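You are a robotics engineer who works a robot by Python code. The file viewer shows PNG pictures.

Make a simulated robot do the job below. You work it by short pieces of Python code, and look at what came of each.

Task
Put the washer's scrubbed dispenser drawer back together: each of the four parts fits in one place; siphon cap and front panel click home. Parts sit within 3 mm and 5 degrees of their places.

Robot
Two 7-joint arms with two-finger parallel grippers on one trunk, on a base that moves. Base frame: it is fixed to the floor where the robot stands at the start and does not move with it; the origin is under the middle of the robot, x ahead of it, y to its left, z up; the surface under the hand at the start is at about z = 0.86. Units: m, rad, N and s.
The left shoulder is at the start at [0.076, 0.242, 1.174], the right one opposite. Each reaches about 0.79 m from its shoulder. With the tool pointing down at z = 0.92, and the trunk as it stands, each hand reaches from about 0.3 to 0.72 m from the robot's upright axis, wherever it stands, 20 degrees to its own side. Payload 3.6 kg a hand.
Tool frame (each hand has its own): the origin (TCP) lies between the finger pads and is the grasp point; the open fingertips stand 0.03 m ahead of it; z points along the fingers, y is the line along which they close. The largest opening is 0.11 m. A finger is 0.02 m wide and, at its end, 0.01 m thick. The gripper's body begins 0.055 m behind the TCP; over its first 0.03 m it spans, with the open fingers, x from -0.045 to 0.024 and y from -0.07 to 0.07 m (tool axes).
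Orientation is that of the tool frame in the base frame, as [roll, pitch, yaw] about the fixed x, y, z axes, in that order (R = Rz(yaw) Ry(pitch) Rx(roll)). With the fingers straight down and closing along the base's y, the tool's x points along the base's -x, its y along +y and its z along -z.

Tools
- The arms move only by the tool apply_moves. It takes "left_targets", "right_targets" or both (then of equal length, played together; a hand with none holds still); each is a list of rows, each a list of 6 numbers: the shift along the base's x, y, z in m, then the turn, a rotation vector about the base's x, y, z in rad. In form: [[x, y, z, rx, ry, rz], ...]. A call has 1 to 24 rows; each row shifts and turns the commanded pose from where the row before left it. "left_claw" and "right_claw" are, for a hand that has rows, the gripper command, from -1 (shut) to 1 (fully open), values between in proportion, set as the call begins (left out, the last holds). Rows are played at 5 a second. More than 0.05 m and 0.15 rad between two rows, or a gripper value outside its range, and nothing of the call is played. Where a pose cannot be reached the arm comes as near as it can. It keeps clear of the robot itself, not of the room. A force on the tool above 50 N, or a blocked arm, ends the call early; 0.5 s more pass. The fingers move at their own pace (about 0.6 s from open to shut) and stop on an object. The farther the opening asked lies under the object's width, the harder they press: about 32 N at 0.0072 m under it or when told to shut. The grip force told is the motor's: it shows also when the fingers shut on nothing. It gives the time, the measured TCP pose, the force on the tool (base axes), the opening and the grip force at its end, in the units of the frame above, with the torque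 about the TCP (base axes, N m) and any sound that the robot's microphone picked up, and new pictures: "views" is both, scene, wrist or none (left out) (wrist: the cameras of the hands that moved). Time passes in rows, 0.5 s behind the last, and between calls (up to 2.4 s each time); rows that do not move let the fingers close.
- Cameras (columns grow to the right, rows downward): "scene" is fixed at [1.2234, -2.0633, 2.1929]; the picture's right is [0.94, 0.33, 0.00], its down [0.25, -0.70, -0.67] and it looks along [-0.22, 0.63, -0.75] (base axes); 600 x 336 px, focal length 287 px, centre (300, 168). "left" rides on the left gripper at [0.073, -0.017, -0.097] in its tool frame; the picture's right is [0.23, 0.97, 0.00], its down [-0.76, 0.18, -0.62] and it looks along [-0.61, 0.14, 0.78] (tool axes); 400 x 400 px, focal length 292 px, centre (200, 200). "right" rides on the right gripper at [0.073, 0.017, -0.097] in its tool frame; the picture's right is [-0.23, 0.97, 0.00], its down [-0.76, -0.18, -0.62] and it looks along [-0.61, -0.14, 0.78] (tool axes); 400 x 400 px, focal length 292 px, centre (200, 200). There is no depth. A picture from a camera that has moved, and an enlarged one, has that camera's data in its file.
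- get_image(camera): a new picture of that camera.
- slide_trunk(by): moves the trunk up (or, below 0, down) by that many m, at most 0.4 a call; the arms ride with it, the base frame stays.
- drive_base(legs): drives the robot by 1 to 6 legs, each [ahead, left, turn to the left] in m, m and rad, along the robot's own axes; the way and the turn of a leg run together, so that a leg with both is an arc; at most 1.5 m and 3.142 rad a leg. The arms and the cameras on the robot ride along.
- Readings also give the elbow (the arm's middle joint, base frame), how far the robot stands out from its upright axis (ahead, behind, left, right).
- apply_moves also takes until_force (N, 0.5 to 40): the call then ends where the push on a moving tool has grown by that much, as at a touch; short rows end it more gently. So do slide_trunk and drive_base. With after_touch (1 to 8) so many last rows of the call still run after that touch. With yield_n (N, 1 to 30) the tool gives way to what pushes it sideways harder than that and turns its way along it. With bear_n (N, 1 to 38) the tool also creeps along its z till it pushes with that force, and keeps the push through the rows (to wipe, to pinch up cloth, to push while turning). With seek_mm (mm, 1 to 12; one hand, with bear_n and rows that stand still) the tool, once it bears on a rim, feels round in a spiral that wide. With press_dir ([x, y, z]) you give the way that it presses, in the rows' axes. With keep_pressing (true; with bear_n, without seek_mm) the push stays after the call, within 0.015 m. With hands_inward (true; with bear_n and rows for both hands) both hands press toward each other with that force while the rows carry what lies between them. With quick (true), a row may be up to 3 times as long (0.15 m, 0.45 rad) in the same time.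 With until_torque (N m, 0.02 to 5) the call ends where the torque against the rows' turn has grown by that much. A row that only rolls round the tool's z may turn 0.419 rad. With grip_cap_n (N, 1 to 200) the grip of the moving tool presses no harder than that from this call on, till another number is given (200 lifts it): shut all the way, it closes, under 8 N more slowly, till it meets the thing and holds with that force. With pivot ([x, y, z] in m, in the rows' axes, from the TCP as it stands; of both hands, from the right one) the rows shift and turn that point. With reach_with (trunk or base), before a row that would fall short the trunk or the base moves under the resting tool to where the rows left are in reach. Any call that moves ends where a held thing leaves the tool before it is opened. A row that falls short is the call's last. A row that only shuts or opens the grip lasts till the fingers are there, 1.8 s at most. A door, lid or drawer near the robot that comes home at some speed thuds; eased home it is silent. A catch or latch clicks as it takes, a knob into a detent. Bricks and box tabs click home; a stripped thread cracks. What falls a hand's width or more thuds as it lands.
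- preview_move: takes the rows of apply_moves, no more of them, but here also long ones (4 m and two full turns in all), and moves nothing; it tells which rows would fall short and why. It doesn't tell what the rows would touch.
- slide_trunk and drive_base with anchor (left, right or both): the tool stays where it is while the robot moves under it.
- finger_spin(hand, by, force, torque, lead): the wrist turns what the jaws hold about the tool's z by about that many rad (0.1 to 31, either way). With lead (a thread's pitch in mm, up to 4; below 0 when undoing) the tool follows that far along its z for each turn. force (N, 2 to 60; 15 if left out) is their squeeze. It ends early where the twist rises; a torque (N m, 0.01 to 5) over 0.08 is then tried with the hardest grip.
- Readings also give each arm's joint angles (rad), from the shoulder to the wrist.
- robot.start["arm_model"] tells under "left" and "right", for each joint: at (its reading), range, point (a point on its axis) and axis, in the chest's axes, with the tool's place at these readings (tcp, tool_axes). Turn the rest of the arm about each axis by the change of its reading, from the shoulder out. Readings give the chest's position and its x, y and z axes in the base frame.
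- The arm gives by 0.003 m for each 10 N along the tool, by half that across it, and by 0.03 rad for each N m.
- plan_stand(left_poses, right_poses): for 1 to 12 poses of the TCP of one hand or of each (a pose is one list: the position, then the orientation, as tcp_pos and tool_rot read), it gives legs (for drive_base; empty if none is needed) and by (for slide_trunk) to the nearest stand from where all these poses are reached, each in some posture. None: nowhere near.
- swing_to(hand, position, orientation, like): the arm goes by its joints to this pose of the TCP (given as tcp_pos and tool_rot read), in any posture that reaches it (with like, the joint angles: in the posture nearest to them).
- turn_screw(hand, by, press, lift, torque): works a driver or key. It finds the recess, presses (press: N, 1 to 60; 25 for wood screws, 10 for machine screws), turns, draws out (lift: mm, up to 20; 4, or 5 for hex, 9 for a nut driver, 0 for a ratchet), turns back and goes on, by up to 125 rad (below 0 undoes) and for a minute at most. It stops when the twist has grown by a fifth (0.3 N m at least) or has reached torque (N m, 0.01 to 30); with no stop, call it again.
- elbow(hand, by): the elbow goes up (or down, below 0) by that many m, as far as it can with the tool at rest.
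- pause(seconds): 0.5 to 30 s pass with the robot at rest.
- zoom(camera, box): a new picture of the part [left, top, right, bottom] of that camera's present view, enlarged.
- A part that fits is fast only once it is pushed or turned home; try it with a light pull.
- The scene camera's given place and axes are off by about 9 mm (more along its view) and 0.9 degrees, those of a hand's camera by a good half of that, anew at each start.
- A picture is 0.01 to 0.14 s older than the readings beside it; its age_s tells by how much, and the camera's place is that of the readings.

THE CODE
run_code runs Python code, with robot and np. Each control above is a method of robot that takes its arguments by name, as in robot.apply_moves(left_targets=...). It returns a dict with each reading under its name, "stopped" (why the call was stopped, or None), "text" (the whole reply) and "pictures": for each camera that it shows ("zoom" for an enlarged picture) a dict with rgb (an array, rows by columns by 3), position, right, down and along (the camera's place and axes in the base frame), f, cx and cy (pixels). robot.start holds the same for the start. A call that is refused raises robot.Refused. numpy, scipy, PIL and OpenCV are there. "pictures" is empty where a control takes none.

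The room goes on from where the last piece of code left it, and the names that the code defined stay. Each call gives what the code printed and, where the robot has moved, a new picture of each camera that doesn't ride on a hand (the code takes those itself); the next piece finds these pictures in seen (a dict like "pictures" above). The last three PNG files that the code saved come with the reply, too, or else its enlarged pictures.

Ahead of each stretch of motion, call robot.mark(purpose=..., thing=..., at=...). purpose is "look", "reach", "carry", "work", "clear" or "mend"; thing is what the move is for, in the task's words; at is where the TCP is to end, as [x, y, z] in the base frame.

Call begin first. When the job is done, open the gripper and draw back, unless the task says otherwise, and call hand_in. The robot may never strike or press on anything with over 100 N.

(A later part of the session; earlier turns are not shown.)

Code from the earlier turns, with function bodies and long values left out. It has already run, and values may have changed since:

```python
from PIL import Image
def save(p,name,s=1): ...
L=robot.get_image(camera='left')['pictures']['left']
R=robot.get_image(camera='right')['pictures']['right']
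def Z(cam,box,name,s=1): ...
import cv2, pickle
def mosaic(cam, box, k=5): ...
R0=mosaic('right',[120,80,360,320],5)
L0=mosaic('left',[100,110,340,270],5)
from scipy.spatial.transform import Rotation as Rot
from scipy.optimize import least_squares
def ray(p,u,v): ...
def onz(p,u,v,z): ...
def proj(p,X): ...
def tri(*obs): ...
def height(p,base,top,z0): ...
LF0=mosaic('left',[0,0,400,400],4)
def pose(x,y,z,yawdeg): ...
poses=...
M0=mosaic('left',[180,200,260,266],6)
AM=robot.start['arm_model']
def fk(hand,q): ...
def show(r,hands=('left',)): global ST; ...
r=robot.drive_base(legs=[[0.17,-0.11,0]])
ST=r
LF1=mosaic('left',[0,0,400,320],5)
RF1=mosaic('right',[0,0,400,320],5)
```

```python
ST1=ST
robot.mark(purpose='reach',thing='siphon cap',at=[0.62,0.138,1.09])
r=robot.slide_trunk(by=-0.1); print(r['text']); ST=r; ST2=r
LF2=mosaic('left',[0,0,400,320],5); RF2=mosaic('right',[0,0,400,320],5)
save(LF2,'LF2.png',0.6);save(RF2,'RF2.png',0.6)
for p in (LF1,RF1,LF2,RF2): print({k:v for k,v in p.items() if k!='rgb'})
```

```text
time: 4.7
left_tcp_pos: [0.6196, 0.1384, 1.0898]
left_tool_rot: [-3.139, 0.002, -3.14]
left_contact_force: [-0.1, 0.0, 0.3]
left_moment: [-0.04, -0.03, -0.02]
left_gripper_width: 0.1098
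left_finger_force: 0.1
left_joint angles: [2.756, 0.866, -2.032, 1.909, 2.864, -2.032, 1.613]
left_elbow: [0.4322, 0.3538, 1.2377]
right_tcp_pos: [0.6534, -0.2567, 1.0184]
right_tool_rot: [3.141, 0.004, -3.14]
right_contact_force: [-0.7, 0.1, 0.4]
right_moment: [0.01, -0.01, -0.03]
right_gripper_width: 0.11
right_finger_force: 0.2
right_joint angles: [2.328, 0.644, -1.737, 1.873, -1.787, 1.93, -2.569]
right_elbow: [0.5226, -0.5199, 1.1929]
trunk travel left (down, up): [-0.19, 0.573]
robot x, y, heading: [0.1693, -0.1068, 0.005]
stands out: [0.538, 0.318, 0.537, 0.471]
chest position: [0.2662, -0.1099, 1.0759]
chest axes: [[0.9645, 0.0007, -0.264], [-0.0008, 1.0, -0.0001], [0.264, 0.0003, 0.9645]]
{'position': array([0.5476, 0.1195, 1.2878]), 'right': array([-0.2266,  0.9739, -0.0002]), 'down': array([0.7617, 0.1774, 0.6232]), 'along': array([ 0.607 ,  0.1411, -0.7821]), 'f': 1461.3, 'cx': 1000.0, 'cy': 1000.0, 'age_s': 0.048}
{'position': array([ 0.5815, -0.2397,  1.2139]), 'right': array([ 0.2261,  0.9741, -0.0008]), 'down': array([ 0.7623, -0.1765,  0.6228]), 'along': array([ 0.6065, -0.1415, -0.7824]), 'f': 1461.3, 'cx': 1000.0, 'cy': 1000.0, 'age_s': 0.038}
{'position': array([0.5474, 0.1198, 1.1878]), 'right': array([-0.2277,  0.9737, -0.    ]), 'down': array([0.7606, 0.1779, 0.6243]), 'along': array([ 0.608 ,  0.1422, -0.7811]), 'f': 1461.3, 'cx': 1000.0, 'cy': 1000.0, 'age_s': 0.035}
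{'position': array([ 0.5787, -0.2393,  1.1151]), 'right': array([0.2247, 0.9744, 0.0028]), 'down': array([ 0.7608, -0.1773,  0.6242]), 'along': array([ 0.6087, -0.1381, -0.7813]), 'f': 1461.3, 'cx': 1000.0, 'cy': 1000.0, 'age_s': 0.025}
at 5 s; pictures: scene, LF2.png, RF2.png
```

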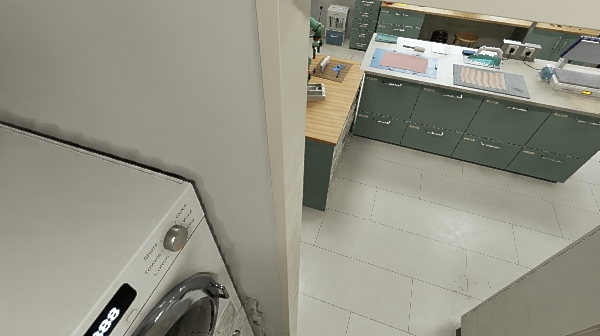

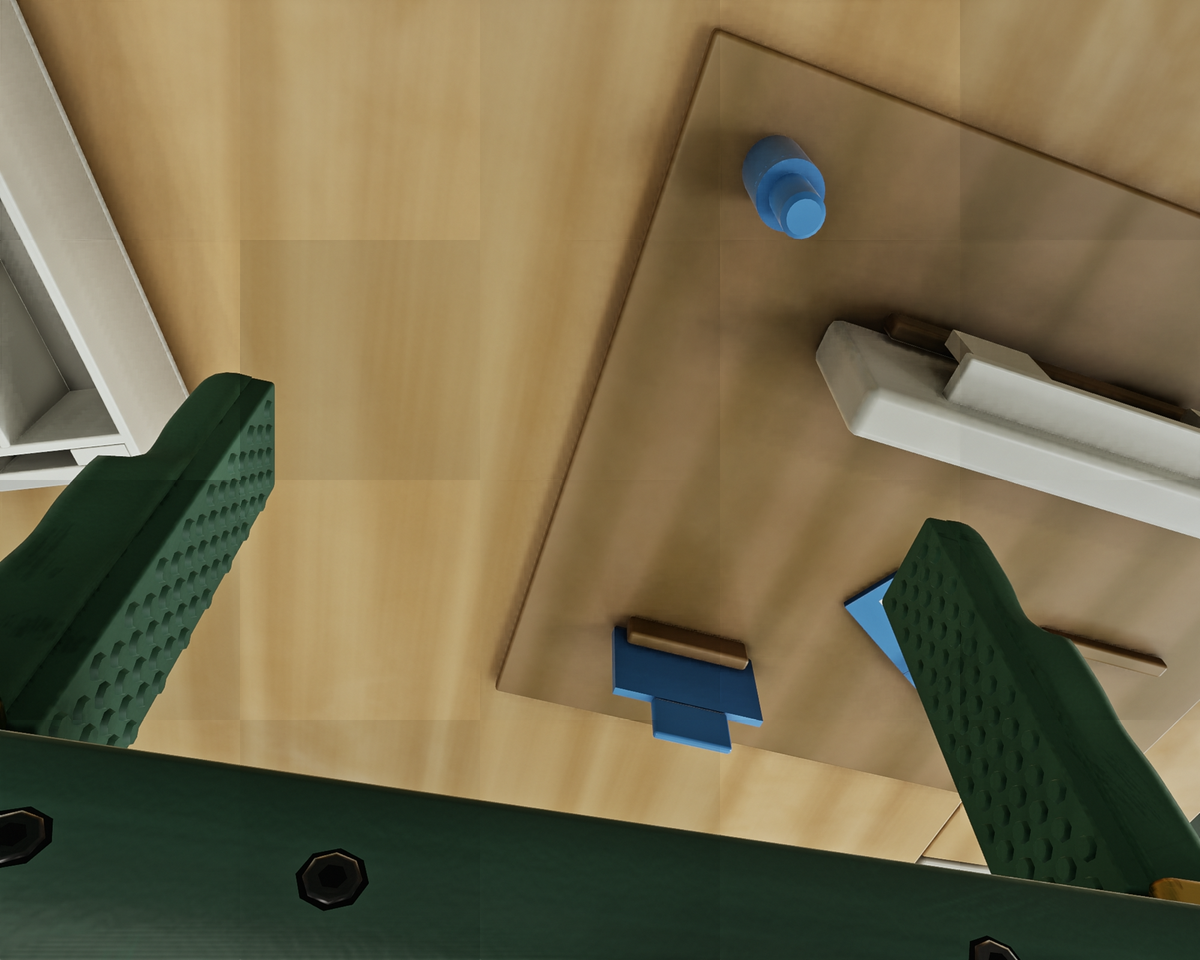

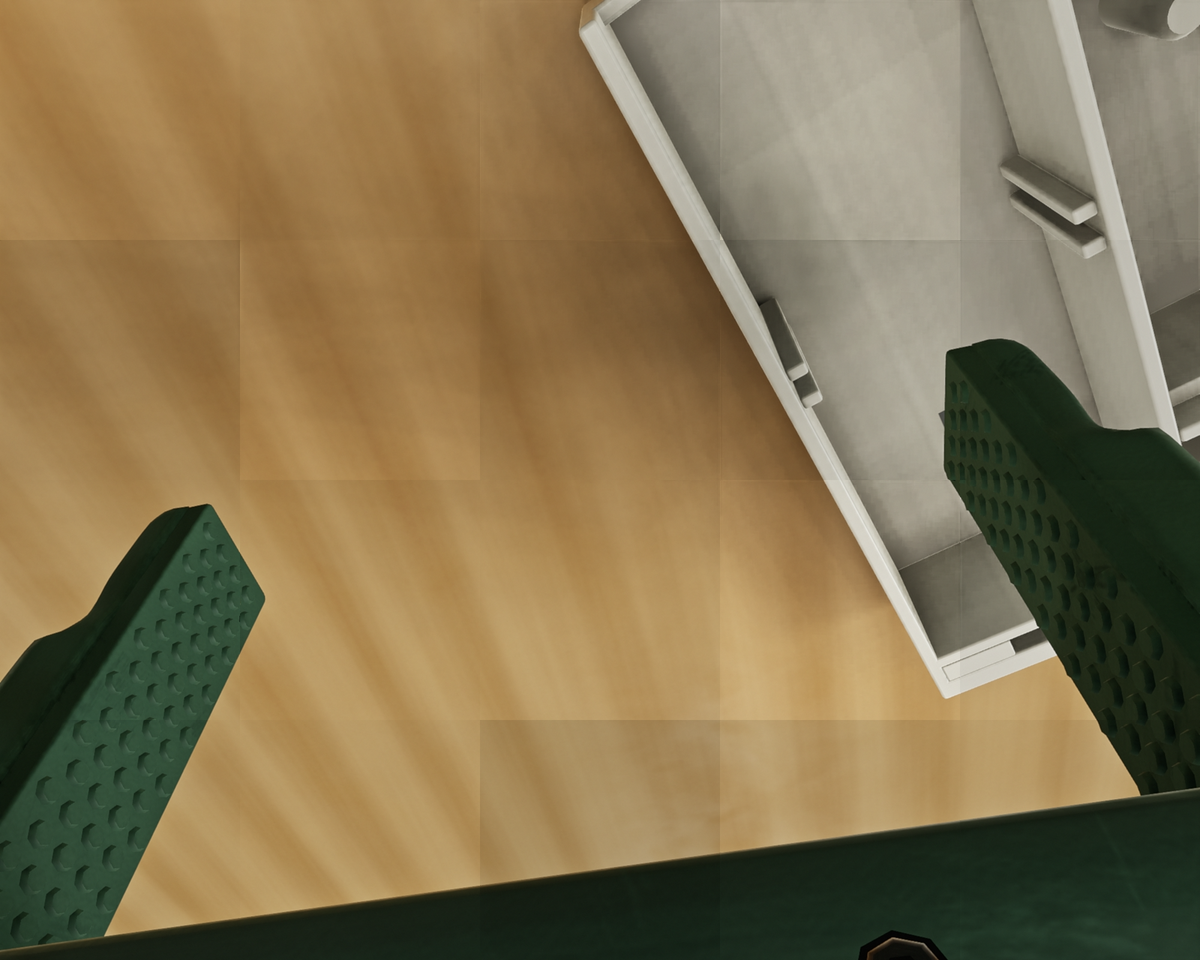

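```python
from PIL import ImageDraw
def crops(items,name,half=40,s=4,cols=4,enh=False):
    n=len(items);rows=(n+cols-1)//cols;T=2*half*s
    out=Image.new('RGB',(cols*T,rows*T))
    for k,(p,u,v) in enumerate(items):
        im=Image.fromarray(p['rgb']).transform((T,T),Image.AFFINE,(1/s,0,u-half,0,1/s,v-half),Image.BICUBIC)
        if enh:
            a=np.asarray(im).astype(float);a=np.sqrt(a);lo,hi=np.percentile(a,[0.5,99.5]);im=Image.fromarray(np.clip((a-lo)/(hi-lo)*255,0,255).astype('uint8'))
        d=ImageDraw.Draw(im);c=T/2
        for a,b in ((-14,-4),(4,14)):
            d.line([c+a,c,c+b,c],fill='red');d.line([c,c+a,c,c+b],fill='red')
        d.text((3,3),f'{k}: {u:.1f},{v:.1f}',fill='red');d.rectangle([0,0,T-1,T-1],outline='black')
        out.paste(im,((k%cols)*T,(k//cols)*T))
    out.save(name)
q=1/0.6
it=[(LF2,274*q,383*q),(LF2,274*q,484*q),(LF2,926*q,519*q),(LF2,883*q,599*q),(RF2,210*q,504*q),(RF2,265*q,598*q),(RF2,946*q,351*q),(RF2,944*q,472*q)]
crops(it,'c.png',half=37.5,s=4,enh=True) if False else crops(it,'c.png',half=50,s=3,enh=True)
it=[(L0,140,22),(LF1,691*q,4*q),(LF2,716*q,31*q),(L0,30,678),(LF1,511*q,574*q),(LF2,496*q,689*q),(L0,198,238),(LF1,756*q,143*q),(LF2,804*q,216*q),(L0,423,583),(LF1,806*q,494*q),(LF2,844*q,605*q),
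(L0,134,691),(LF1,611*q,562*q),(LF2,613*q,694*q),(L0,318,728),(LF1,736*q,594*q),(LF2,762*q,726*q),(L0,519,521),(LF1,885*q,443*q),(L0,520,599),(LF1,874*q,506*q),(L0,833,465),(LF1,1174*q,359*q)]
crops(it,'d.png',half=25,s=4,cols=6)
```

```text
at 5 s; pictures: c.png, d.png
```

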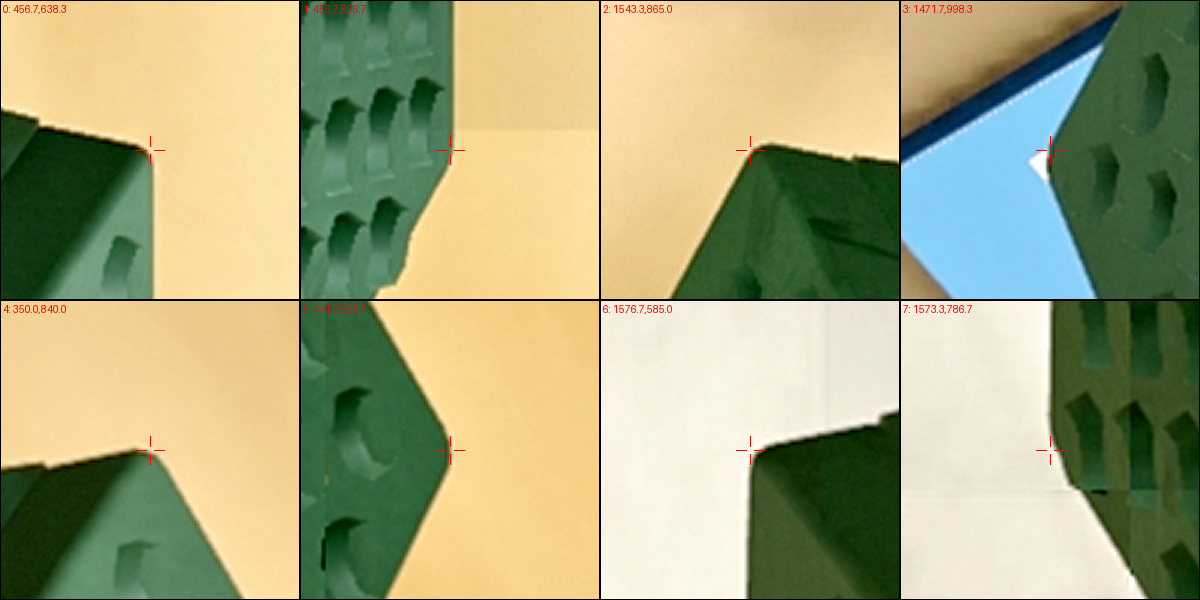

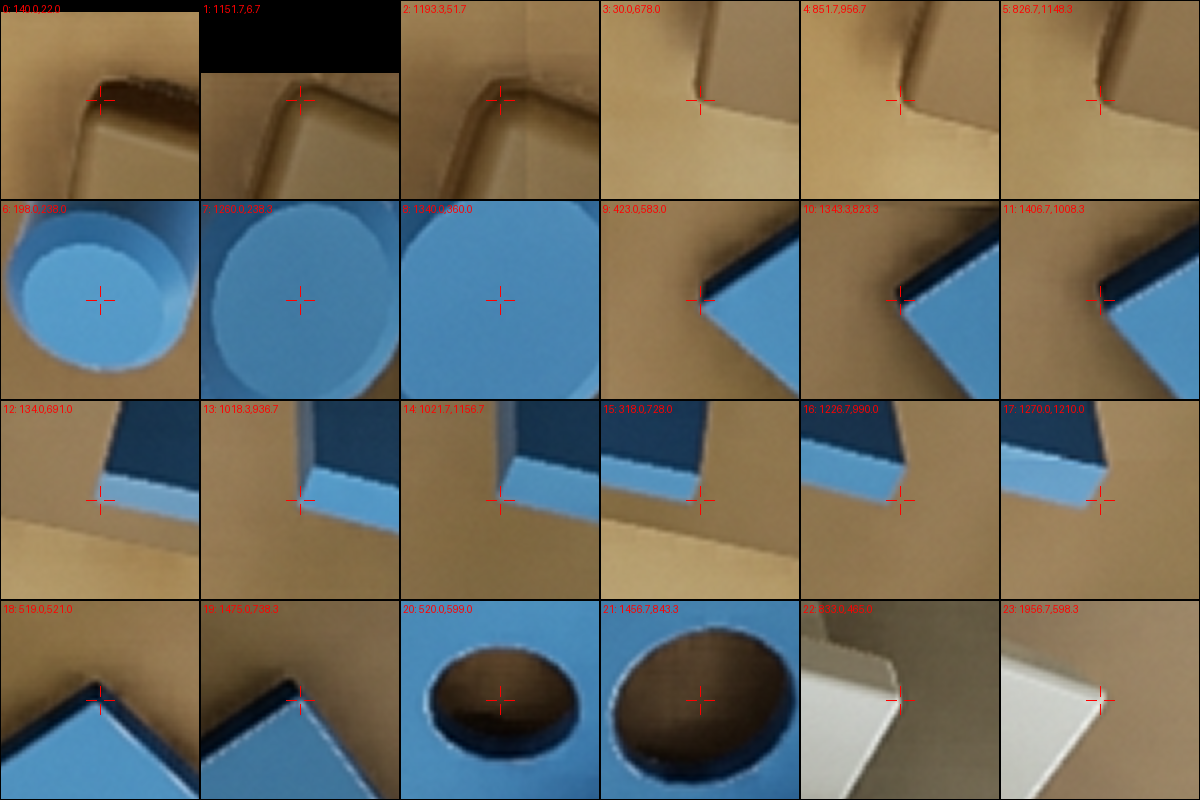

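```python
V={}
def addview(name,p,hand,st):
    V[name]=dict(p=p,hand=hand,t=np.array(st[hand+'_tcp_pos']),R=Rot.from_euler('xyz',st[hand+'_tool_rot']))
def camR(p): return Rot.from_matrix(np.array([p['right'],p['down'],p['along']]).T)
for n,p,h,s in (('L0',L0,'left',robot.start),('R0',R0,'right',robot.start),('L1',LF1,'left',ST1),('R1',RF1,'right',ST1),('L2',LF2,'left',ST2),('R2',RF2,'right',ST2)): addview(n,p,h,s)
NOM={}
for h in ('left','right'):
    vs=[v for v in V.values() if v['hand']==h]
    print([v['R'].inv().apply(v['p']['position']-v['t']) for v in vs])
    rr=Rot.concatenate([v['R'].inv()*camR(v['p']) for v in vs]); m=rr.mean(); print((m.inv()*rr).as_rotvec(), m.as_matrix().T)
    NOM[h]=(np.array([0.073,-0.017 if h=='left' else 0.017,-0.097]),m)
def toolpose(v):
    t0,R0_=NOM[v['hand']]
    Rt=Rot.concatenate([v['R'],camR(v['p'])*R0_.inv()]).mean()
    return 0.5*v['t']+0.5*(v['p']['position']-Rt.apply(t0)),Rt
OBS={}
def ob(pt,s=1,**kw):
    for vn,uv in kw.items(): OBS.setdefault(pt,{})[vn]=np.array(uv,float)*s
ob('matA',L0=(138.5,25.5),L1=(1151,7.5),L2=(1192,53))
ob('matB',L0=(30,678),L1=(852.5,958),L2=(827,1149.5))
ob('cap',L0=(196.7,237.7),L1=(1260.5,239),L2=(1339,361))
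ob('maxa',L0=(423.5,585),L1=(1343.5,826.3),L2=(1407.7,1011.5))
ob('divr',L0=(135,683.7),L1=(1022,928.3),L2=(1025.5,1145.3))
ob('divl',L0=(317.7,721.5),L1=(1228,981.3),L2=(1272,1202))
ob('maxb',L0=(519,521),L1=(1475,737)); ob('hole',L0=(520.7,599.5),L1=(1457.3,844.7)); ob('barl',L0=(833,464.5),L1=(1958,598))
ob('fr',R0=(526,973));ob('fr',q,R1=(871,524),R2=(946,699))
ob('fri',R0=(524,960));ob('fri',q,R1=(874,509),R2=(950,681))
ob('frn',R0=(514,948));ob('frn',q,R1=(867,496),R2=(942,666))
ob('s1d',R0=(581,936));ob('s1d',q,R1=(923,484),R2=(1015,655))
ob('nr',R0=(108,523));ob('nr',q,R2=(580,35))
ob('m1',R0=(507,706));ob('m1',q,R1=(863,297))
ob('m2',R0=(554,721));ob('m2',q,R1=(900,317))
ob('c2c',R0=(841,704));ob('c2c',q,R1=(1194,218),L1=(76,253))
ob('c2d',R0=(676,773));ob('c2d',q,R1=(1034,301),R2=(1182,442))
ob('fl',R0=(1082,757));ob('fl',q,L1=(238,365))
ob('fli',R0=(1063,746));ob('fli',q,L1=(224,351))
ob('s2c',R0=(990,775));ob('s2c',q,L1=(181,356))
ob('s2d',R0=(885,817));ob('s2d',q,L1=(114,364))
FING={'left':[((1,-1),(457.5,637.5)),((-1,-1),(457.5,809)),((1,1),(1545,861.5)),((-1,1),(1469,1000))],
      'right':[((1,-1),(350.5,838.5)),((-1,-1),(443.5,997.5)),((1,1),(1577,584.5)),((-1,1),(1573.3,788))]}
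CAL={'left':np.zeros(6),'right':np.zeros(6)}; PT={}; DV={}; FP=np.array([0.009,0.03])
def mount(h,c):
    t0,R0_=NOM[h]; return t0+c[:3],R0_*Rot.from_rotvec(c[3:])
def cam(vn,c=None,dv=None):
    v=V[vn]; c=CAL[v['hand']] if c is None else c; dv=DV.get(vn,np.zeros(6)) if dv is None else dv
    if 'tp' not in v: v['tp']=toolpose(v)
    t,Rt=v['tp']; t=t+dv[:3]; Rt=Rot.from_rotvec(dv[3:])*Rt
    tm,Rm=mount(v['hand'],c); M=(Rt*Rm).as_matrix()
    p=dict(v['p']); p.update(position=t+Rt.apply(tm),right=M[:,0],down=M[:,1],along=M[:,2],tcp=t,Rt=Rt); return p
def toolcam(h,p=None,c=None):
    tm,Rm=mount(h,CAL[h] if c is None else c);M=Rm.as_matrix()
    d=dict(p) if p else dict(f=1461.3,cx=1000.,cy=1000.); d.update(position=tm,right=M[:,0],down=M[:,1],along=M[:,2]); return d
def bundle(verbose=True):
    global FP
    vn=list(V); pn=[k for k in OBS if len(OBS[k])>1]
    X0=[tri(*[(cam(n),*uv) for n,uv in OBS[k].items()])[0] for k in pn]
    x0=np.concatenate([CAL['left'],CAL['right'],FP]+[DV.get(n,np.zeros(6)) for n in vn]+X0)
    idx={n:[i for i,k in enumerate(pn) if n in OBS[k]] for n in vn}
    uv={n:np.array([OBS[pn[i]][n] for i in idx[n]]) for n in vn}
    def unpack(x): return {'left':x[:6],'right':x[6:12]},x[12:14],x[14:14+6*len(vn)].reshape(-1,6),x[14+6*len(vn):].reshape(-1,3)
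    def res(x):
        c,fp,dv,X=unpack(x);out=[]
        for h in c:
            out+= [c[h][:3]/0.003,c[h][3:]/0.006]
            tc=toolcam(h,c=c[h])
            for (sx,sy),u in FING[h]: out.append((proj(tc,[sx*fp[0],sy*0.055,fp[1]])-u)/2.5)
        out.append((fp-[0.01,0.03])/[0.002,0.001])
        for j,n in enumerate(vn):
            out+=[dv[j,:3]/0.0005,dv[j,3:]/0.001]
            if idx[n]: out.append(((proj(cam(n,c[V[n]['hand']],dv[j]),X[idx[n]])-uv[n])/1.3).ravel())
        return np.concatenate(out)
    s=least_squares(res,x0,x_scale=0.001,loss='soft_l1',f_scale=2.0)
    c,FP,dv,X=unpack(s.x); CAL.update(c); DV.update(zip(vn,dv)); PT.update(zip(pn,X))
    sd=np.sqrt(np.diag(np.linalg.inv(s.jac.T@s.jac)))
    print('cost',s.cost,'CAL',{h:c[h]*1000 for h in c},'\nsd',sd[:14]*1000,'FP',FP)
    if verbose:
        for n in vn: print(n,np.round(DV[n]*1000,2))
        for k in pn: print(k,PT[k],{n:round(float(np.linalg.norm(proj(cam(n),PT[k])-u)),1) for n,u in OBS[k].items()})
bundle()
```

```text
[array([ 0.0739, -0.0174, -0.097 ]), array([ 0.0727, -0.0182, -0.0979]), array([ 0.072 , -0.0187, -0.0981])]
[[ 0.0007  0.0002 -0.0015]
 [-0.0004 -0.0015  0.0004]
 [-0.0004  0.0013  0.0011]] [[ 0.2263  0.9741 -0.0013]
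 [-0.7621  0.1762 -0.623 ]
 [-0.6066  0.1419  0.7822]]
[array([ 0.0731,  0.0175, -0.0955]), array([ 0.072 ,  0.0164, -0.0971]), array([ 0.0743,  0.0176, -0.097 ])]
[[-0.0014 -0.0004 -0.0005]
 [-0.0012 -0.0004  0.0001]
 [ 0.0026  0.0008  0.0004]] [[-0.2264  0.974  -0.0005]
 [-0.7616 -0.1774 -0.6233]
 [-0.6072 -0.1408  0.782 ]]
cost 18.980173887210828 CAL {'left': array([ 4.3519, -1.9177, -1.3163,  3.4216, -0.857 ,  1.2392]), 'right': array([-6.3353,  2.3313, 11.52  ,  3.0165,  3.5319, -3.6305])} 
sd [0.4426 0.4804 1.0429 3.0454 2.6448 1.8937 0.4122 0.548  1.0346 2.9324 3.5021 1.9902 0.1026 0.9815] FP [0.0096 0.0295]
L0 [-0.15 -0.19  0.11 -0.16  0.18 -0.34]
R0 [ 0.01 -0.04 -0.26  0.23  0.35 -0.51]
L1 [ 0.01  0.14 -0.26  0.02 -0.03  0.56]
R1 [ 0.1  -0.03 -0.08 -0.2  -0.13  0.2 ]
L2 [ 0.09  0.2   0.05  0.22 -0.06 -0.31]
R2 [-0.05 -0.08  0.47  0.1  -0.17  0.1 ]
matA [0.565  0.1609 0.8636] {'L0': 0.9, 'L1': 0.2, 'L2': 0.5}
matB [0.8644 0.1383 0.8626] {'L0': 0.4, 'L1': 0.5, 'L2': 0.2}
cap [0.5979 0.1916 0.9229] {'L0': 0.2, 'L1': 0.2, 'L2': 0.1}
maxa [0.7687 0.2892 0.8679] {'L0': 0.3, 'L1': 0.0, 'L2': 0.2}
divr [0.8061 0.1868 0.9081] {'L0': 0.1, 'L1': 0.1, 'L2': 0.1}
divl [0.8109 0.2575 0.9089] {'L0': 0.3, 'L1': 0.3, 'L2': 0.3}
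maxb [0.7277 0.3181 0.8678] {'L0': 0.1, 'L1': 0.1}
hole [0.7652 0.3279 0.8708] {'L0': 0.2, 'L1': 0.2}
barl [0.6381 0.4009 0.9189] {'L0': 0.7, 'L1': 0.5}
fr [ 0.7996 -0.1742  0.9093] {'R0': 0.9, 'R1': 1.4, 'R2': 0.9}
fri [ 0.792  -0.1732  0.9096] {'R0': 0.8, 'R1': 0.7, 'R2': 1.0}
frn [ 0.7859 -0.1754  0.9089] {'R0': 1.7, 'R1': 0.6, 'R2': 1.4}
s1d [ 0.7854 -0.1542  0.909 ] {'R0': 0.6, 'R1': 0.8, 'R2': 0.8}
nr [ 0.6043 -0.2449  0.9064] {'R0': 0.6, 'R2': 0.3}
m1 [ 0.7249 -0.1642  0.8644] {'R0': 0.8, 'R1': 0.6}
m2 [ 0.7364 -0.1504  0.8631] {'R0': 1.6, 'R1': 1.1}
c2c [ 0.7045 -0.0704  0.9085] {'R0': 0.9, 'R1': 0.8, 'L1': 0.5}
c2d [ 0.7216 -0.1173  0.9074] {'R0': 0.8, 'R1': 0.7, 'R2': 0.4}
fl [ 0.7404 -0.0053  0.9079] {'R0': 0.0, 'L1': 0.0}
fli [ 0.7345 -0.011   0.9084] {'R0': 0.8, 'L1': 0.7}
s2c [ 0.7418 -0.0304  0.908 ] {'R0': 0.2, 'L1': 0.2}
s2d [ 0.7522 -0.06    0.9086] {'R0': 0.3, 'L1': 0.3}
at 5 s; pictures: none, as the robot has not moved
```

```python
from scipy.interpolate import PchipInterpolator
from scipy.spatial.transform import Slerp
def Rd(yaw): return Rot.from_euler('xyz',[np.pi,0,np.pi+np.radians(yaw)])
def cur(h): return np.array(ST[h+'_tcp_pos']),Rot.from_euler('xyz',ST[h+'_tool_rot'])
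def rows_of(P,Rs):
    return [list(map(float,np.r_[P[i+1]-P[i],(Rs[i+1]*Rs[i].inv()).as_rotvec()])) for i in range(len(P)-1)]
def path(h,pts,R1=None,n=None,start=None,rot=(0,1),vmax=0.042,wmax=0.135,rnd=0.04):
    p0,R0_=start or cur(h); R1=R0_ if R1 is None else R1
    W=[p0]+[np.array(p,float) for p in pts]; D=[W[0]]
    for i in range(1,len(W)-1):
        a,b=W[i-1]-W[i],W[i+1]-W[i];la,lb=np.linalg.norm(a),np.linalg.norm(b)
        A=W[i]+a/la*min(rnd,la/2);B=W[i]+b/lb*min(rnd,lb/2)
        for t in np.linspace(0,1,12): D.append((1-t)**2*A+2*t*(1-t)*W[i]+t*t*B)
    D=np.array(D+[W[-1]]);S=np.r_[0,np.cumsum(np.linalg.norm(np.diff(D,axis=0),axis=1))+1e-9];S/=S[-1]
    rv=(R1*R0_.inv()).as_rotvec()
    for m in ([n] if n else range(2,25)):
        w=np.minimum(1,np.minimum(np.arange(m)+0.7,np.arange(m)[::-1]+0.6)/2.2);s=np.r_[0,np.cumsum(w)]/w.sum()
        P=np.array([np.interp(s,S,D[:,k]) for k in range(3)]).T
        f=np.clip((s-rot[0])/(rot[1]-rot[0]),0,1)
        rows=rows_of(P,[Rot.from_rotvec(rv*x)*R0_ for x in f]);a=np.array(rows)
        if np.linalg.norm(a[:,:3],axis=1).max()<=vmax and np.linalg.norm(a[:,3:],axis=1).max()<=wmax: break
    return rows
def claw(w): return float(np.clip(w/0.11*2-1,-1,1))
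# free-view mask of the right camera
a=RF2['rgb'].astype(int);g=((a[...,1]-a[...,0])>4)&(a[...,0]<90);g=cv2.morphologyEx(g.astype('uint8'),cv2.MORPH_CLOSE,np.ones((25,25)));g=cv2.morphologyEx(g,cv2.MORPH_OPEN,np.ones((15,15)))
free=1-g;free[[0,-1],:]=0;free[:,[0,-1]]=0;DT=cv2.distanceTransform(free,cv2.DIST_L2,5)
keys=np.array([[.627,-.123,.90],[.627,-.123,.94],[.695,-.205,.905],[.675,-.14,.905],[.695,-.205,.95],[.785,-.154,.91],[.74,-.03,.91],[.81,-.18,.95],[.74,0,.95],[.595,-.135,.91]])
rng=np.random.default_rng(0);p0,Rc=cur('right');best=[];tm,Rm=mount('right',CAL['right'])
for i in range(40000):
    p=rng.uniform([0.48,-0.45,1.0],[0.72,-0.28,1.13]);rv=rng.uniform([0,-0.5,0],[1.0,0.4,0.9]);Rt=Rot.from_rotvec(rv)*Rc
    if min(np.linalg.norm(p[:2]-[.685,-.175]),np.linalg.norm(p[:2]-[.627,-.123]))<0.2: continue
    M=(Rt*Rm).as_matrix();c=dict(position=p+Rt.apply(tm),right=M[:,0],down=M[:,1],along=M[:,2],f=1461.3,cx=1000,cy=1000)
    uv=proj(c,keys).astype(int)
    if uv.min()<0 or uv[:,0].max()>1999 or uv[:,1].max()>1599: continue
    d=DT[uv[:,1],uv[:,0]].min()
    if d>70: best.append((np.linalg.norm(rv)+2*np.linalg.norm(p-p0),p,rv,c['position'],d))
best.sort(key=lambda x:x[0]);print(len(best))
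for b in best[:10]: print(b,robot.preview_move(right_targets=[list(np.r_[b[1]-p0,b[2]])])['text'])
seq=[([.598,.1916,.932],10),([.598,.1916,1.02],10),([.627,-.123,1.0],19),([.627,-.123,.932],19),([.627,-.123,1.02],19),([.783,.35,1.0],-35),([.783,.35,.905],-35),([.783,.35,1.03],-35),([.655,-.115,1.0],-71),([.655,-.115,.935],-71),([.655,-.115,1.02],-71),([.81,.222,1.0],-94),([.81,.222,.94],-94),([.81,.222,1.02],-94),([.685,-.175,1.0],-71),([.685,-.175,.94],-71),([.685,-.175,1.02],-71),([.655,.33,1.0],-94),([.655,.33,.94],-94),([.655,.33,1.02],-94),([.78,-.087,1.0],-71),([.78,-.087,.93],-71)]
p0,R0_=cur('left')
print(robot.preview_move(left_targets=rows_of([p0]+[np.array(s[0]) for s in seq],[R0_]+[Rd(s[1]) for s in seq])[:20])['text'])
```

```text
4246
(np.float64(0.7649720805808519), array([ 0.4972, -0.293 ,  1.1179]), array([ 0.1632, -0.1009,  0.3368]), array([ 0.4218, -0.3116,  1.1959]), np.float32(79.19694)) every row is in reach
(np.float64(0.8126101709197955), array([ 0.5029, -0.2805,  1.093 ]), array([ 0.1489, -0.154 ,  0.4219]), array([ 0.4244, -0.3046,  1.1665]), np.float32(87.15039)) every row is in reach
(np.float64(0.8474706720555996), array([ 0.5031, -0.2835,  1.0611]), array([ 0.187 , -0.2322,  0.4388]), array([ 0.4203, -0.3125,  1.1275]), np.float32(85.69458)) every row is in reach
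(np.float64(0.8650193253323173), array([ 0.4941, -0.2976,  1.0634]), array([ 0.3453, -0.2563,  0.2994]), array([ 0.4093, -0.328 ,  1.1268]), np.float32(70.30079)) right hand would fall short: row 1 (row 1: joint 4 at its end (1 is at the shoulder); short by 0.006 m and 0.017 rad; the last pose is in reach with the trunk moved by -0.05 m; with reach_with the robot looks for a place from which the rows are in reach)
(np.float64(0.8797223877476252), array([ 0.5107, -0.3043,  1.0852]), array([ 0.3696, -0.1423,  0.3824]), array([ 0.436 , -0.3426,  1.1565]), np.float32(85.15039)) every row is in reach
(np.float64(0.8806416265719084), array([ 0.5038, -0.2988,  1.0936]), array([ 0.1147, -0.2382,  0.4656]), array([ 0.4198, -0.3245,  1.16  ]), np.float32(97.0)) every row is in reach
(np.float64(0.8816226057767227), array([ 0.542 , -0.3258,  1.0945]), array([ 0.3333, -0.1614,  0.4443]), array([ 0.4668, -0.3657,  1.1644]), np.float32(93.26978)) every row is in reach
(np.float64(0.8874885739972938), array([ 0.5182, -0.2983,  1.0675]), array([ 0.2109, -0.2467,  0.4904]), array([ 0.4361, -0.333 ,  1.1321]), np.float32(137.0)) every row is in reach
(np.float64(0.8969923494448844), array([ 0.5107, -0.2962,  1.0906]), array([ 0.3878, -0.4144,  0.0032]), array([ 0.4143, -0.3048,  1.1431]), np.float32(81.10388)) right hand would fall short: row 1 (row 1: joint 4 at its end (1 is at the shoulder); short by 0.01 m and 0.035 rad; the last pose is in reach with the trunk moved by -0.05 m; with reach_with the robot looks for a place from which the rows are in reach)
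(np.float64(0.9014976549982052), array([ 0.5065, -0.3257,  1.1109]), array([ 0.3551, -0.39  ,  0.0226]), array([ 0.4114, -0.3338,  1.1657]), np.float32(95.0)) every row is in reach
left hand would fall short: row 16, 17 (row 16: the arm would meet the other arm; short by 0.043 m and 0.0 rad; another posture of the arm reaches the last pose; with reach_with the robot looks for a place from which the rows are in reach)
at 5 s; pictures: scene
```

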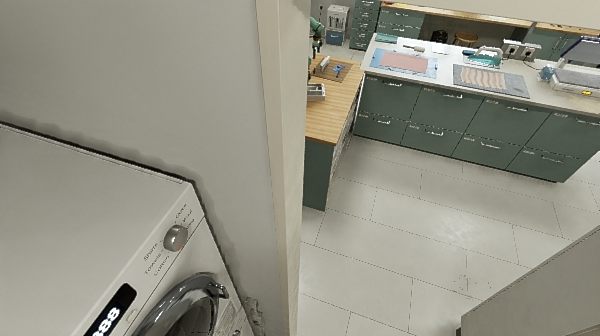

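```python
CMD={h:cur(h) for h in ('left','right')}
def adv(h,rows):
    p,Rr=CMD[h]
    for r_ in rows: p=p+np.array(r_[:3]);Rr=Rot.from_rotvec(r_[3:])*Rr
    CMD[h]=(p,Rr)
pr=np.array([0.53,-0.315,1.075]);Rr=Rot.from_rotvec([0.28,-0.21,0.48])*cur('right')[1]
lr=path('left',[[0.598,0.1916,1.02],[0.598,0.1916,0.972]],Rd(19),n=7);rr=path('right',[pr],Rr,n=7)
pv=robot.preview_move(left_targets=lr,right_targets=rr)['text'];print(pv)
if 'every row' in pv:
    robot.mark(purpose='reach',thing='siphon cap',at=[0.598,0.1916,0.972])
    r=robot.apply_moves(left_targets=lr,right_targets=rr,left_claw=claw(0.036));show(r,('left','right'));adv('left',lr);adv('right',rr)
    LF3=mosaic('left',[0,0,400,320],5); RF3=mosaic('right',[80,0,320,320],5)
    addview('L3',LF3,'left',r);addview('R3',RF3,'right',r)
    save(LF3,'LF3.png',0.6);save(RF3,'RF3.png',0.8)
```

```text
every row is in reach
t 6.7 stopped: None
left [0.5994 0.1905 0.9714] [ 3.141 -0.005 -2.81 ] F [-0.1, 0.4, 0.6] M [-0.02, 0.03, 0.0] w 0.0358 g 0.1 
   q [2.566, 1.148, -2.096, 2.168, 2.489, -1.876, 1.866] elbow [0.4066, 0.4061, 1.1618]
right [ 0.5304 -0.3147  1.0736] [ 2.917  0.263 -2.684] F [0.0, 0.0, -0.4] M [0.02, -0.01, -0.01] w 0.11 g 0.0 
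   q [2.421, 1.173, -1.449, 2.347, -1.541, 1.831, -2.925] elbow [0.4076, -0.6284, 1.1541]
left joints allow a turn about the tool's z of : [5.411, -1.222]
right joints allow a turn about the tool's z of : [5.934, 0.0]
at 7 s; pictures: scene, LF3.png, RF3.png
```

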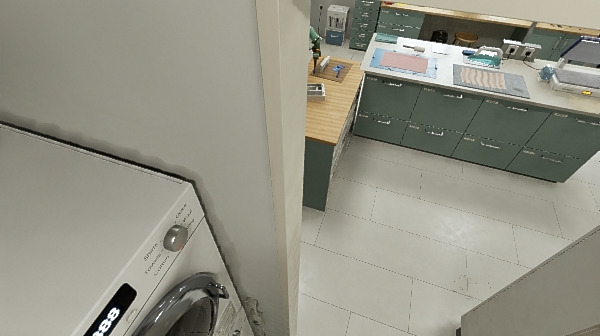

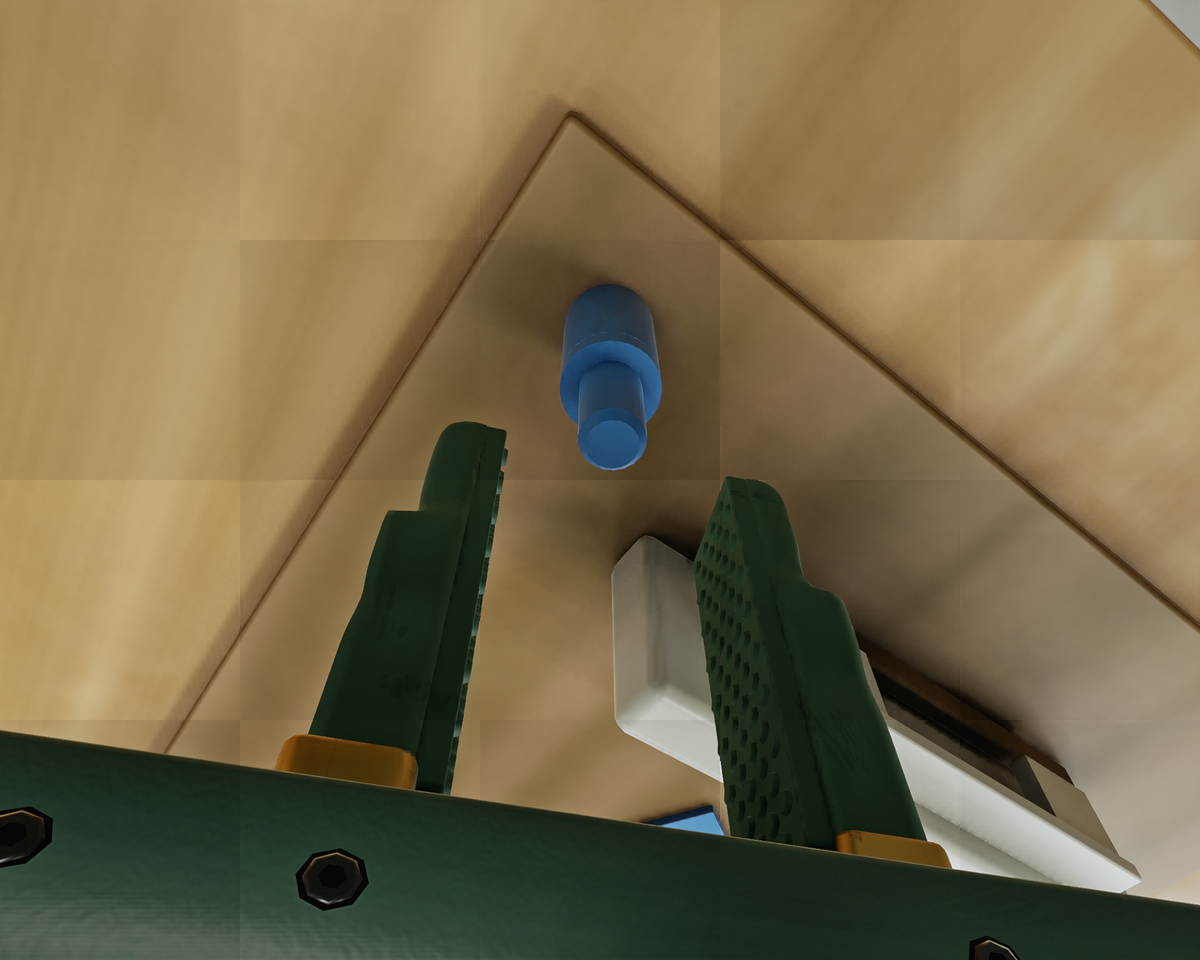

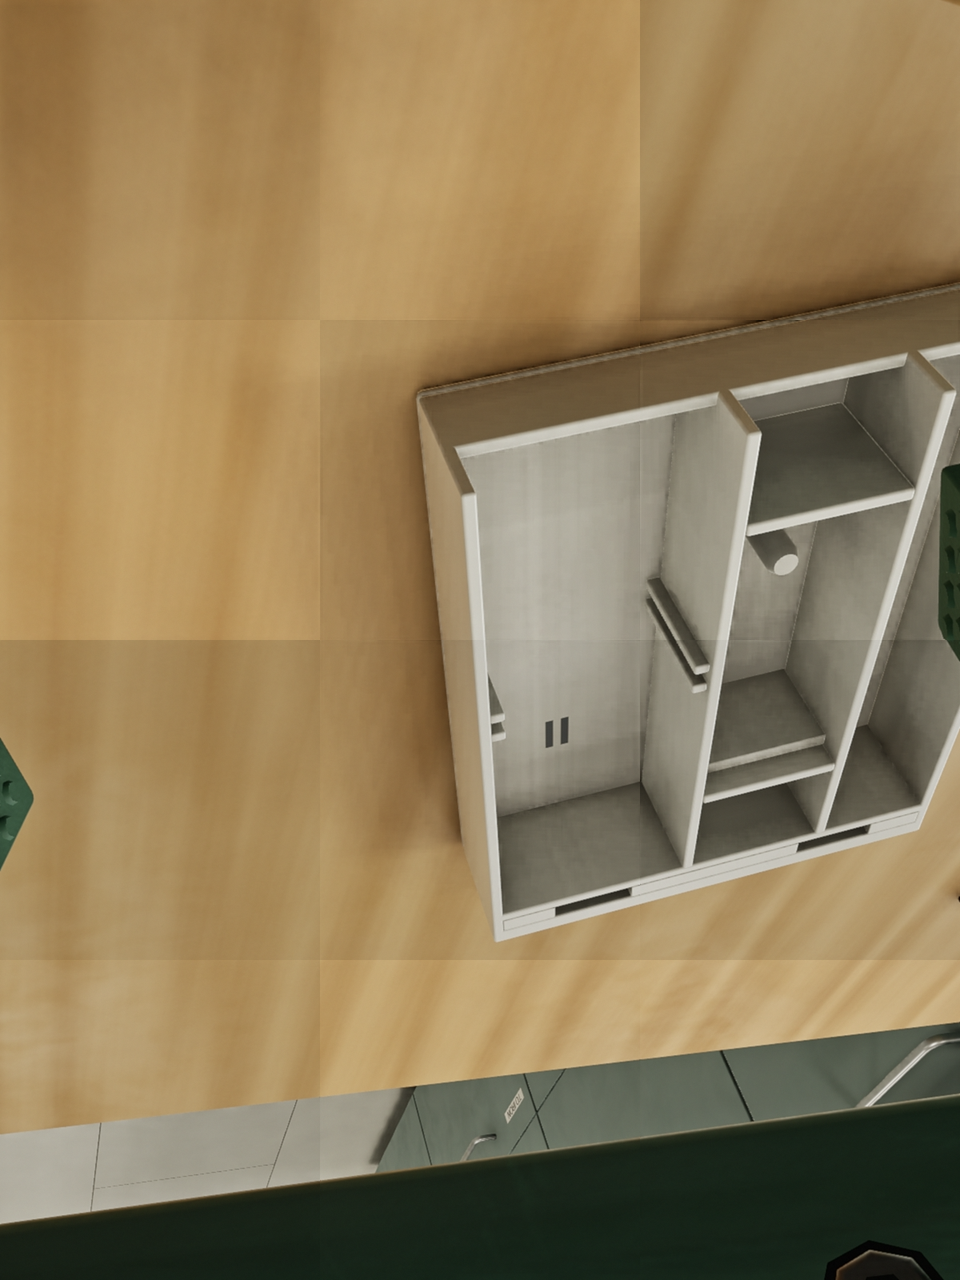

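```python
for k,uv in dict(fr=(496,941),fri=(504,931),frn=(504,921),s1d=(557,917),s1a=(555,908),s1b=(629,888),s1c=(632,896),s2a=(796,844),s2b=(868,825),s2c=(869,833),s2d=(797,852),fl=(919,828),nr=(462.5,496),post=(786,564),c2c=(835,769),c2d=(704,803),c1d=(748,535),c1c=(913,498),m1=(545,723),m2=(568,742)).items(): ob(k,1.25,R3=uv)
for k,uv in dict(post=(600,478),c1c=(643,373),c1d=(455,473),s1a=(579,924),s1b=(662,889),s1c=(670,900),s2a=(879,804),s2b=(983,763)).items(): ob(k,R0=uv)
ob('matA',q,L3=(570,117));ob('cap',q,L3=(613,444))
bundle()
c=cam('L3');print('tcp',c['tcp'],'cap in tool',c['Rt'].inv().apply(PT['cap']-c['tcp']))
def circle(c,r,Rr=None,n=48):
    a=np.linspace(0,2*np.pi,n+1);P=np.c_[r*np.cos(a),r*np.sin(a),0*a]
    return np.asarray(c)+(P if Rr is None else Rr.apply(P))
def overlay(p,lines,name,box=None,s=1,col='red',gamma=1):
    im=Image.fromarray((255*(p['rgb']/255.)**gamma).astype('uint8'))
    if box is None:
        uv=np.concatenate([proj(p,l) for l in lines]);box=[*(uv.min(0)-50),*(uv.max(0)+50)]
        box=[max(0,box[0]),max(0,box[1]),min(im.width,box[2]),min(im.height,box[3])]
    box=[int(b) for b in box];im=im.crop(box);im=im.resize((int(im.width*s),int(im.height*s)),Image.BICUBIC);d=ImageDraw.Draw(im)
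    for l in lines: d.line([tuple(x) for x in (proj(p,l)-box[:2])*s],fill=col)
    im.save(name);print(name,box,s)
T=PT['cap']
overlay(c,[circle(T,.0052),circle(T-[0,0,.003],.0065),circle(T-[0,0,.024],.0065),circle(T-[0,0,.024],.011),circle(T-[0,0,.059],.011)],'o.png',s=2.5)
```

```text
cost 30.67560727248862 CAL {'left': array([ 4.3555, -1.8735, -1.5187,  3.5442, -1.1528,  1.6067]), 'right': array([-6.2817,  2.7726, 11.435 ,  1.7766,  0.842 , -4.2972])} 
sd [0.3583 0.396  0.9941 2.2492 2.1656 1.7396 0.353  0.4863 0.9795 2.1425 3.1525 1.7804 0.1021 0.9535] FP [0.0096 0.0294]
L0 [ 0.03 -0.28  0.19 -0.26  0.04 -0.39]
R0 [-0.07  0.29 -0.44  0.41  0.86  0.12]
L1 [-0.1   0.19 -0.3   0.13  0.15  0.5 ]
R1 [-0.1   0.07  0.12 -0.18 -0.17  0.63]
L2 [-0.03  0.29  0.21  0.28  0.03 -0.34]
R2 [-0.28 -0.07  0.48  0.19 -0.05 -0.5 ]
L3 [-0.04 -0.09 -0.27  0.01 -0.13  0.06]
R3 [ 0.71 -0.43  0.01 -0.07 -0.51 -0.64]
matA [0.5647 0.1609 0.8647] {'L0': 0.9, 'L1': 0.1, 'L2': 0.4, 'L3': 0.5}
matB [0.8632 0.1382 0.864 ] {'L0': 0.4, 'L1': 0.6, 'L2': 0.2}
cap [0.5976 0.1914 0.9243] {'L0': 0.9, 'L1': 0.2, 'L2': 0.4, 'L3': 0.6}
maxa [0.768  0.2887 0.8691] {'L0': 0.3, 'L1': 0.0, 'L2': 0.2}
divr [0.8052 0.1866 0.9093] {'L0': 0.2, 'L1': 0.1, 'L2': 0.1}
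divl [0.8101 0.2572 0.91  ] {'L0': 0.2, 'L1': 0.3, 'L2': 0.3}
maxb [0.7272 0.3176 0.869 ] {'L0': 0.1, 'L1': 0.1}
hole [0.7645 0.3274 0.872 ] {'L0': 0.2, 'L1': 0.2}
barl [0.6378 0.4003 0.9199] {'L0': 0.7, 'L1': 0.6}
fr [ 0.8005 -0.1744  0.9084] {'R0': 0.5, 'R1': 1.5, 'R2': 1.5, 'R3': 1.2}
fri [ 0.7928 -0.1734  0.9088] {'R0': 1.4, 'R1': 0.4, 'R2': 1.2, 'R3': 1.3}
frn [ 0.7862 -0.1757  0.9086] {'R0': 1.7, 'R1': 0.5, 'R2': 1.8, 'R3': 0.6}
s1d [ 0.7854 -0.1545  0.9091] {'R0': 0.8, 'R1': 0.5, 'R2': 1.0, 'R3': 1.4}
nr [ 0.6041 -0.2449  0.9072] {'R0': 1.1, 'R2': 0.5, 'R3': 0.8}
m1 [ 0.7255 -0.1646  0.8636] {'R0': 1.1, 'R1': 1.1, 'R3': 1.2}
m2 [ 0.7368 -0.1508  0.8624] {'R0': 1.3, 'R1': 1.3, 'R3': 0.5}
c2c [ 0.7044 -0.0706  0.9081] {'R0': 0.8, 'R1': 1.8, 'L1': 0.6, 'R3': 2.5}
c2d [ 0.7216 -0.1176  0.9074] {'R0': 1.0, 'R1': 0.5, 'R2': 0.6, 'R3': 0.8}
fl [ 0.7404 -0.0055  0.9074] {'R0': 0.5, 'L1': 0.1, 'R3': 0.7}
fli [ 0.7345 -0.0112  0.908 ] {'R0': 0.6, 'L1': 0.6}
s2c [ 0.7417 -0.0306  0.9078] {'R0': 0.5, 'L1': 0.3, 'R3': 0.2}
s2d [ 0.752  -0.0602  0.9084] {'R0': 0.4, 'L1': 0.6, 'R3': 1.1}
s1a [ 0.7838 -0.1543  0.9057] {'R3': 0.4, 'R0': 0.4}
s1b [ 0.7719 -0.127   0.9066] {'R3': 0.6, 'R0': 0.6}
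s1c [ 0.775  -0.1252  0.9085] {'R3': 0.0, 'R0': 0.0}
s2a [ 0.7487 -0.0613  0.9064] {'R3': 0.5, 'R0': 0.4}
s2b [ 0.7383 -0.0322  0.9062] {'R3': 0.5, 'R0': 0.4}
post [ 0.6293 -0.1242  0.8898] {'R3': 0.3, 'R0': 0.3}
c1d [ 0.608  -0.1582  0.9077] {'R3': 0.1, 'R0': 0.2}
c1c [ 0.5911 -0.1107  0.9074] {'R3': 0.5, 'R0': 0.5}
tcp [0.5998 0.1908 0.9716] cap in tool [0.0017 0.0012 0.0472]
o.png [880, 414, 1157, 830] 2.5
at 7 s; pictures: o.png
```

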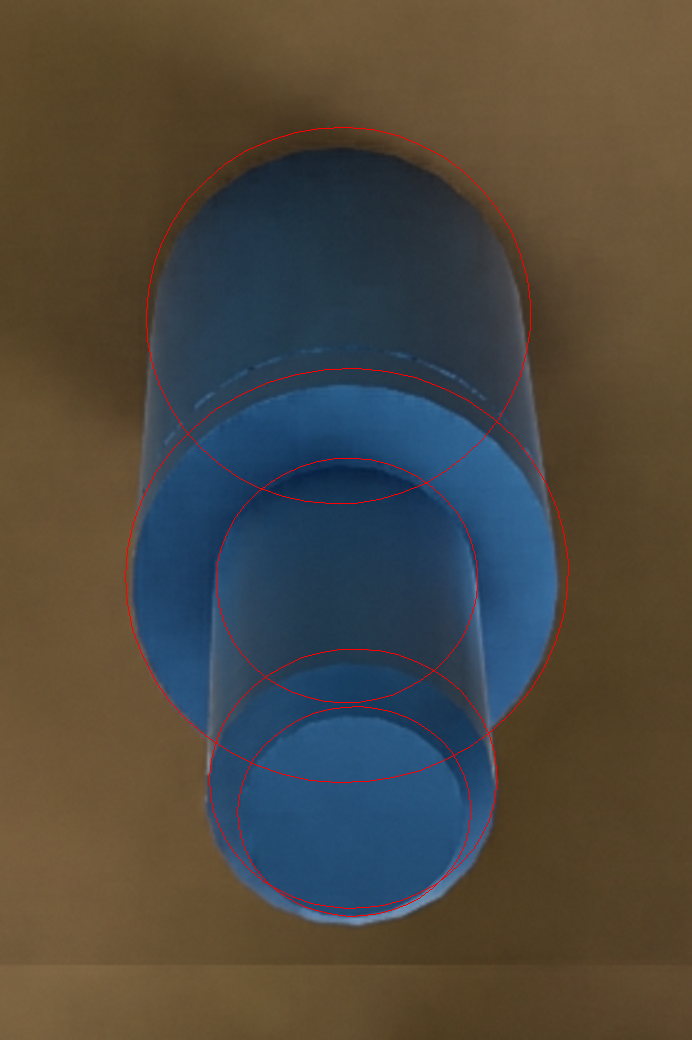

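```python
def go(rows,**k):
    r=robot.apply_moves(left_targets=rows,**k);show(r);return r
def snap(name,hand='left',box=[0,0,400,320],k=5):
    p=mosaic(hand,box,k);addview(name,p,hand,ST);DV.pop(name,None);return cam(name)
Z6=[0.0]*6
g=np.array([0.5978,0.1914,0.9335])
robot.mark(purpose='reach',thing='siphon cap',at=list(g))
go(path('left',[g],Rd(19),n=3,start=(c['tcp'],c['Rt'])))
go([Z6],left_claw=-1)
c=snap('L4',box=[80,80,320,320]);print(c['tcp'],c['Rt'].as_euler('xyz'))
def capl(T,Rr=None):
    z=np.array([0,0,1.]) if Rr is None else Rr.apply([0,0,1.])
    return [circle(T,.005,Rr),circle(T-z*.023,.0065,Rr),circle(T-z*.023,.0105,Rr),circle(T-z*.058,.0105,Rr)]
overlay(c,capl(PT['cap']),'o.png',s=2,gamma=0.7)
```

```text
t 7.8 stopped: None
left [0.5982 0.1935 0.9332] [ 3.136  0.004 -2.813] F [-0.4, 0.0, -0.2] M [-0.04, -0.01, -0.02] w 0.0358 g 0.0 
   q [2.47, 1.18, -2.107, 2.213, 2.342, -1.791, 1.848] elbow [0.4095, 0.4119, 1.1433]
left joints allow a turn about the tool's z of : [5.061, -1.222]
t 8.3 stopped: None
left [0.5987 0.1935 0.9331] [ 3.138  0.001 -2.809] F [0.7, -0.2, 1.7] M [0.0, -0.02, 0.02] w 0.0115 g 32.0 
   q [2.468, 1.18, -2.107, 2.211, 2.342, -1.789, 1.847] elbow [0.4111, 0.41, 1.145]
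left_mean force : [-0.02, 0.49, 0.2]
right_mean force : [0.14, 0.21, 0.0]
left joints allow a turn about the tool's z of : [5.061, -1.222]
[0.5985 0.1924 0.933 ] [ 3.1395  0.0019 -2.8095]
o.png [452, 129, 756, 637] 2
at 8 s; pictures: scene, o.png
```

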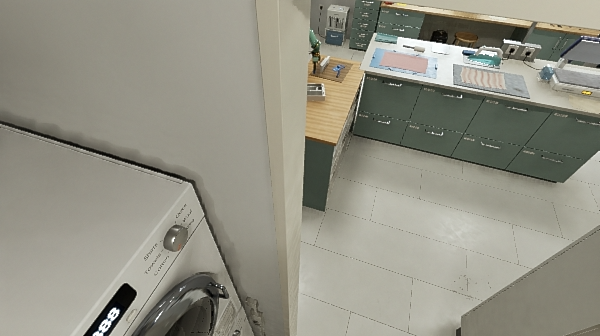

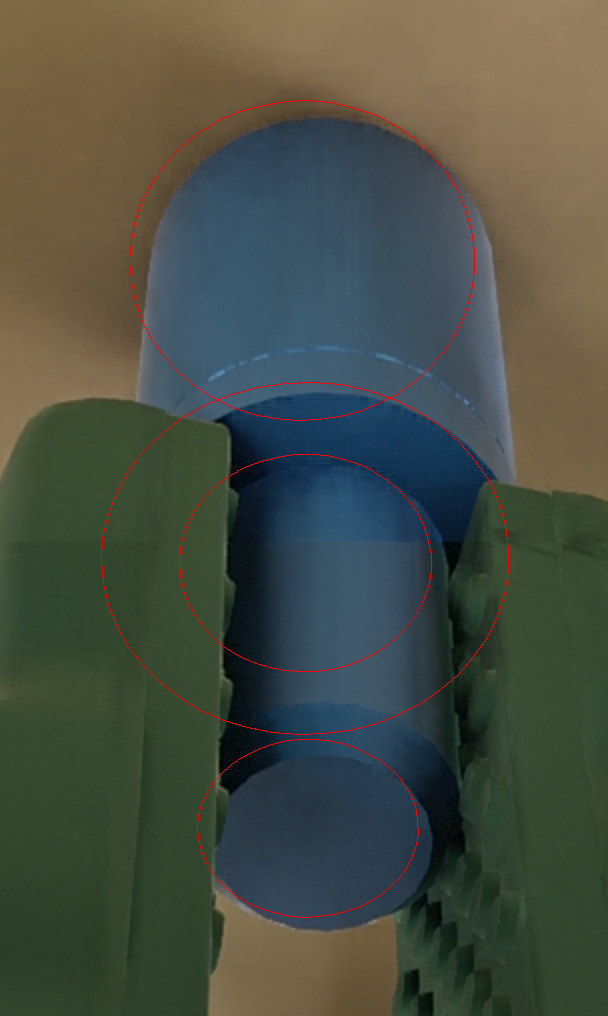

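```python
tg=[0.6293,-0.1242,0.995]
robot.mark(purpose='carry',thing='siphon cap',at=tg)
go(path('left',[[0.598,0.192,1.01],[0.626,-0.09,1.012],tg],Rd(19)))
c=snap('L5');cr=snap('R5','right',[160,60,360,260],6);print(c['tcp'],c['Rt'].as_euler('xyz'))
save(c,'L5.png',0.6);save(cr,'R5.png',1)
print(proj(c,PT['post'])*.6)
```

```text
t 11.3 stopped: None
left [ 0.6268 -0.1271  0.9949] [-3.136  0.    -2.81 ] F [-0.6, -0.3, -0.4] M [0.01, 0.0, 0.0] w 0.0115 g 32.0 
   q [2.438, 0.138, -1.883, 1.688, 2.618, -1.573, 2.175] elbow [0.5486, 0.1482, 1.2389]
left joints allow a turn about the tool's z of : [6.109, -1.047]
tile off 2 0 -0.6000000000000227 0.0
tile off 1 1 0.30000000000001137 -0.5999999999999659
tile off 2 1 -0.6000000000000227 -0.2999999999999545
tile off 0 2 0.0 -0.5999999999999801
tile off 1 2 -0.29999999999998295 -0.5999999999999801
tile off 2 2 -0.6000000000000227 -0.5999999999999801
[ 0.6274 -0.1268  0.9953] [-3.1349  0.0004 -2.8098]
[611.1516 344.2479]
at 11 s; pictures: scene, L5.png, R5.png
```

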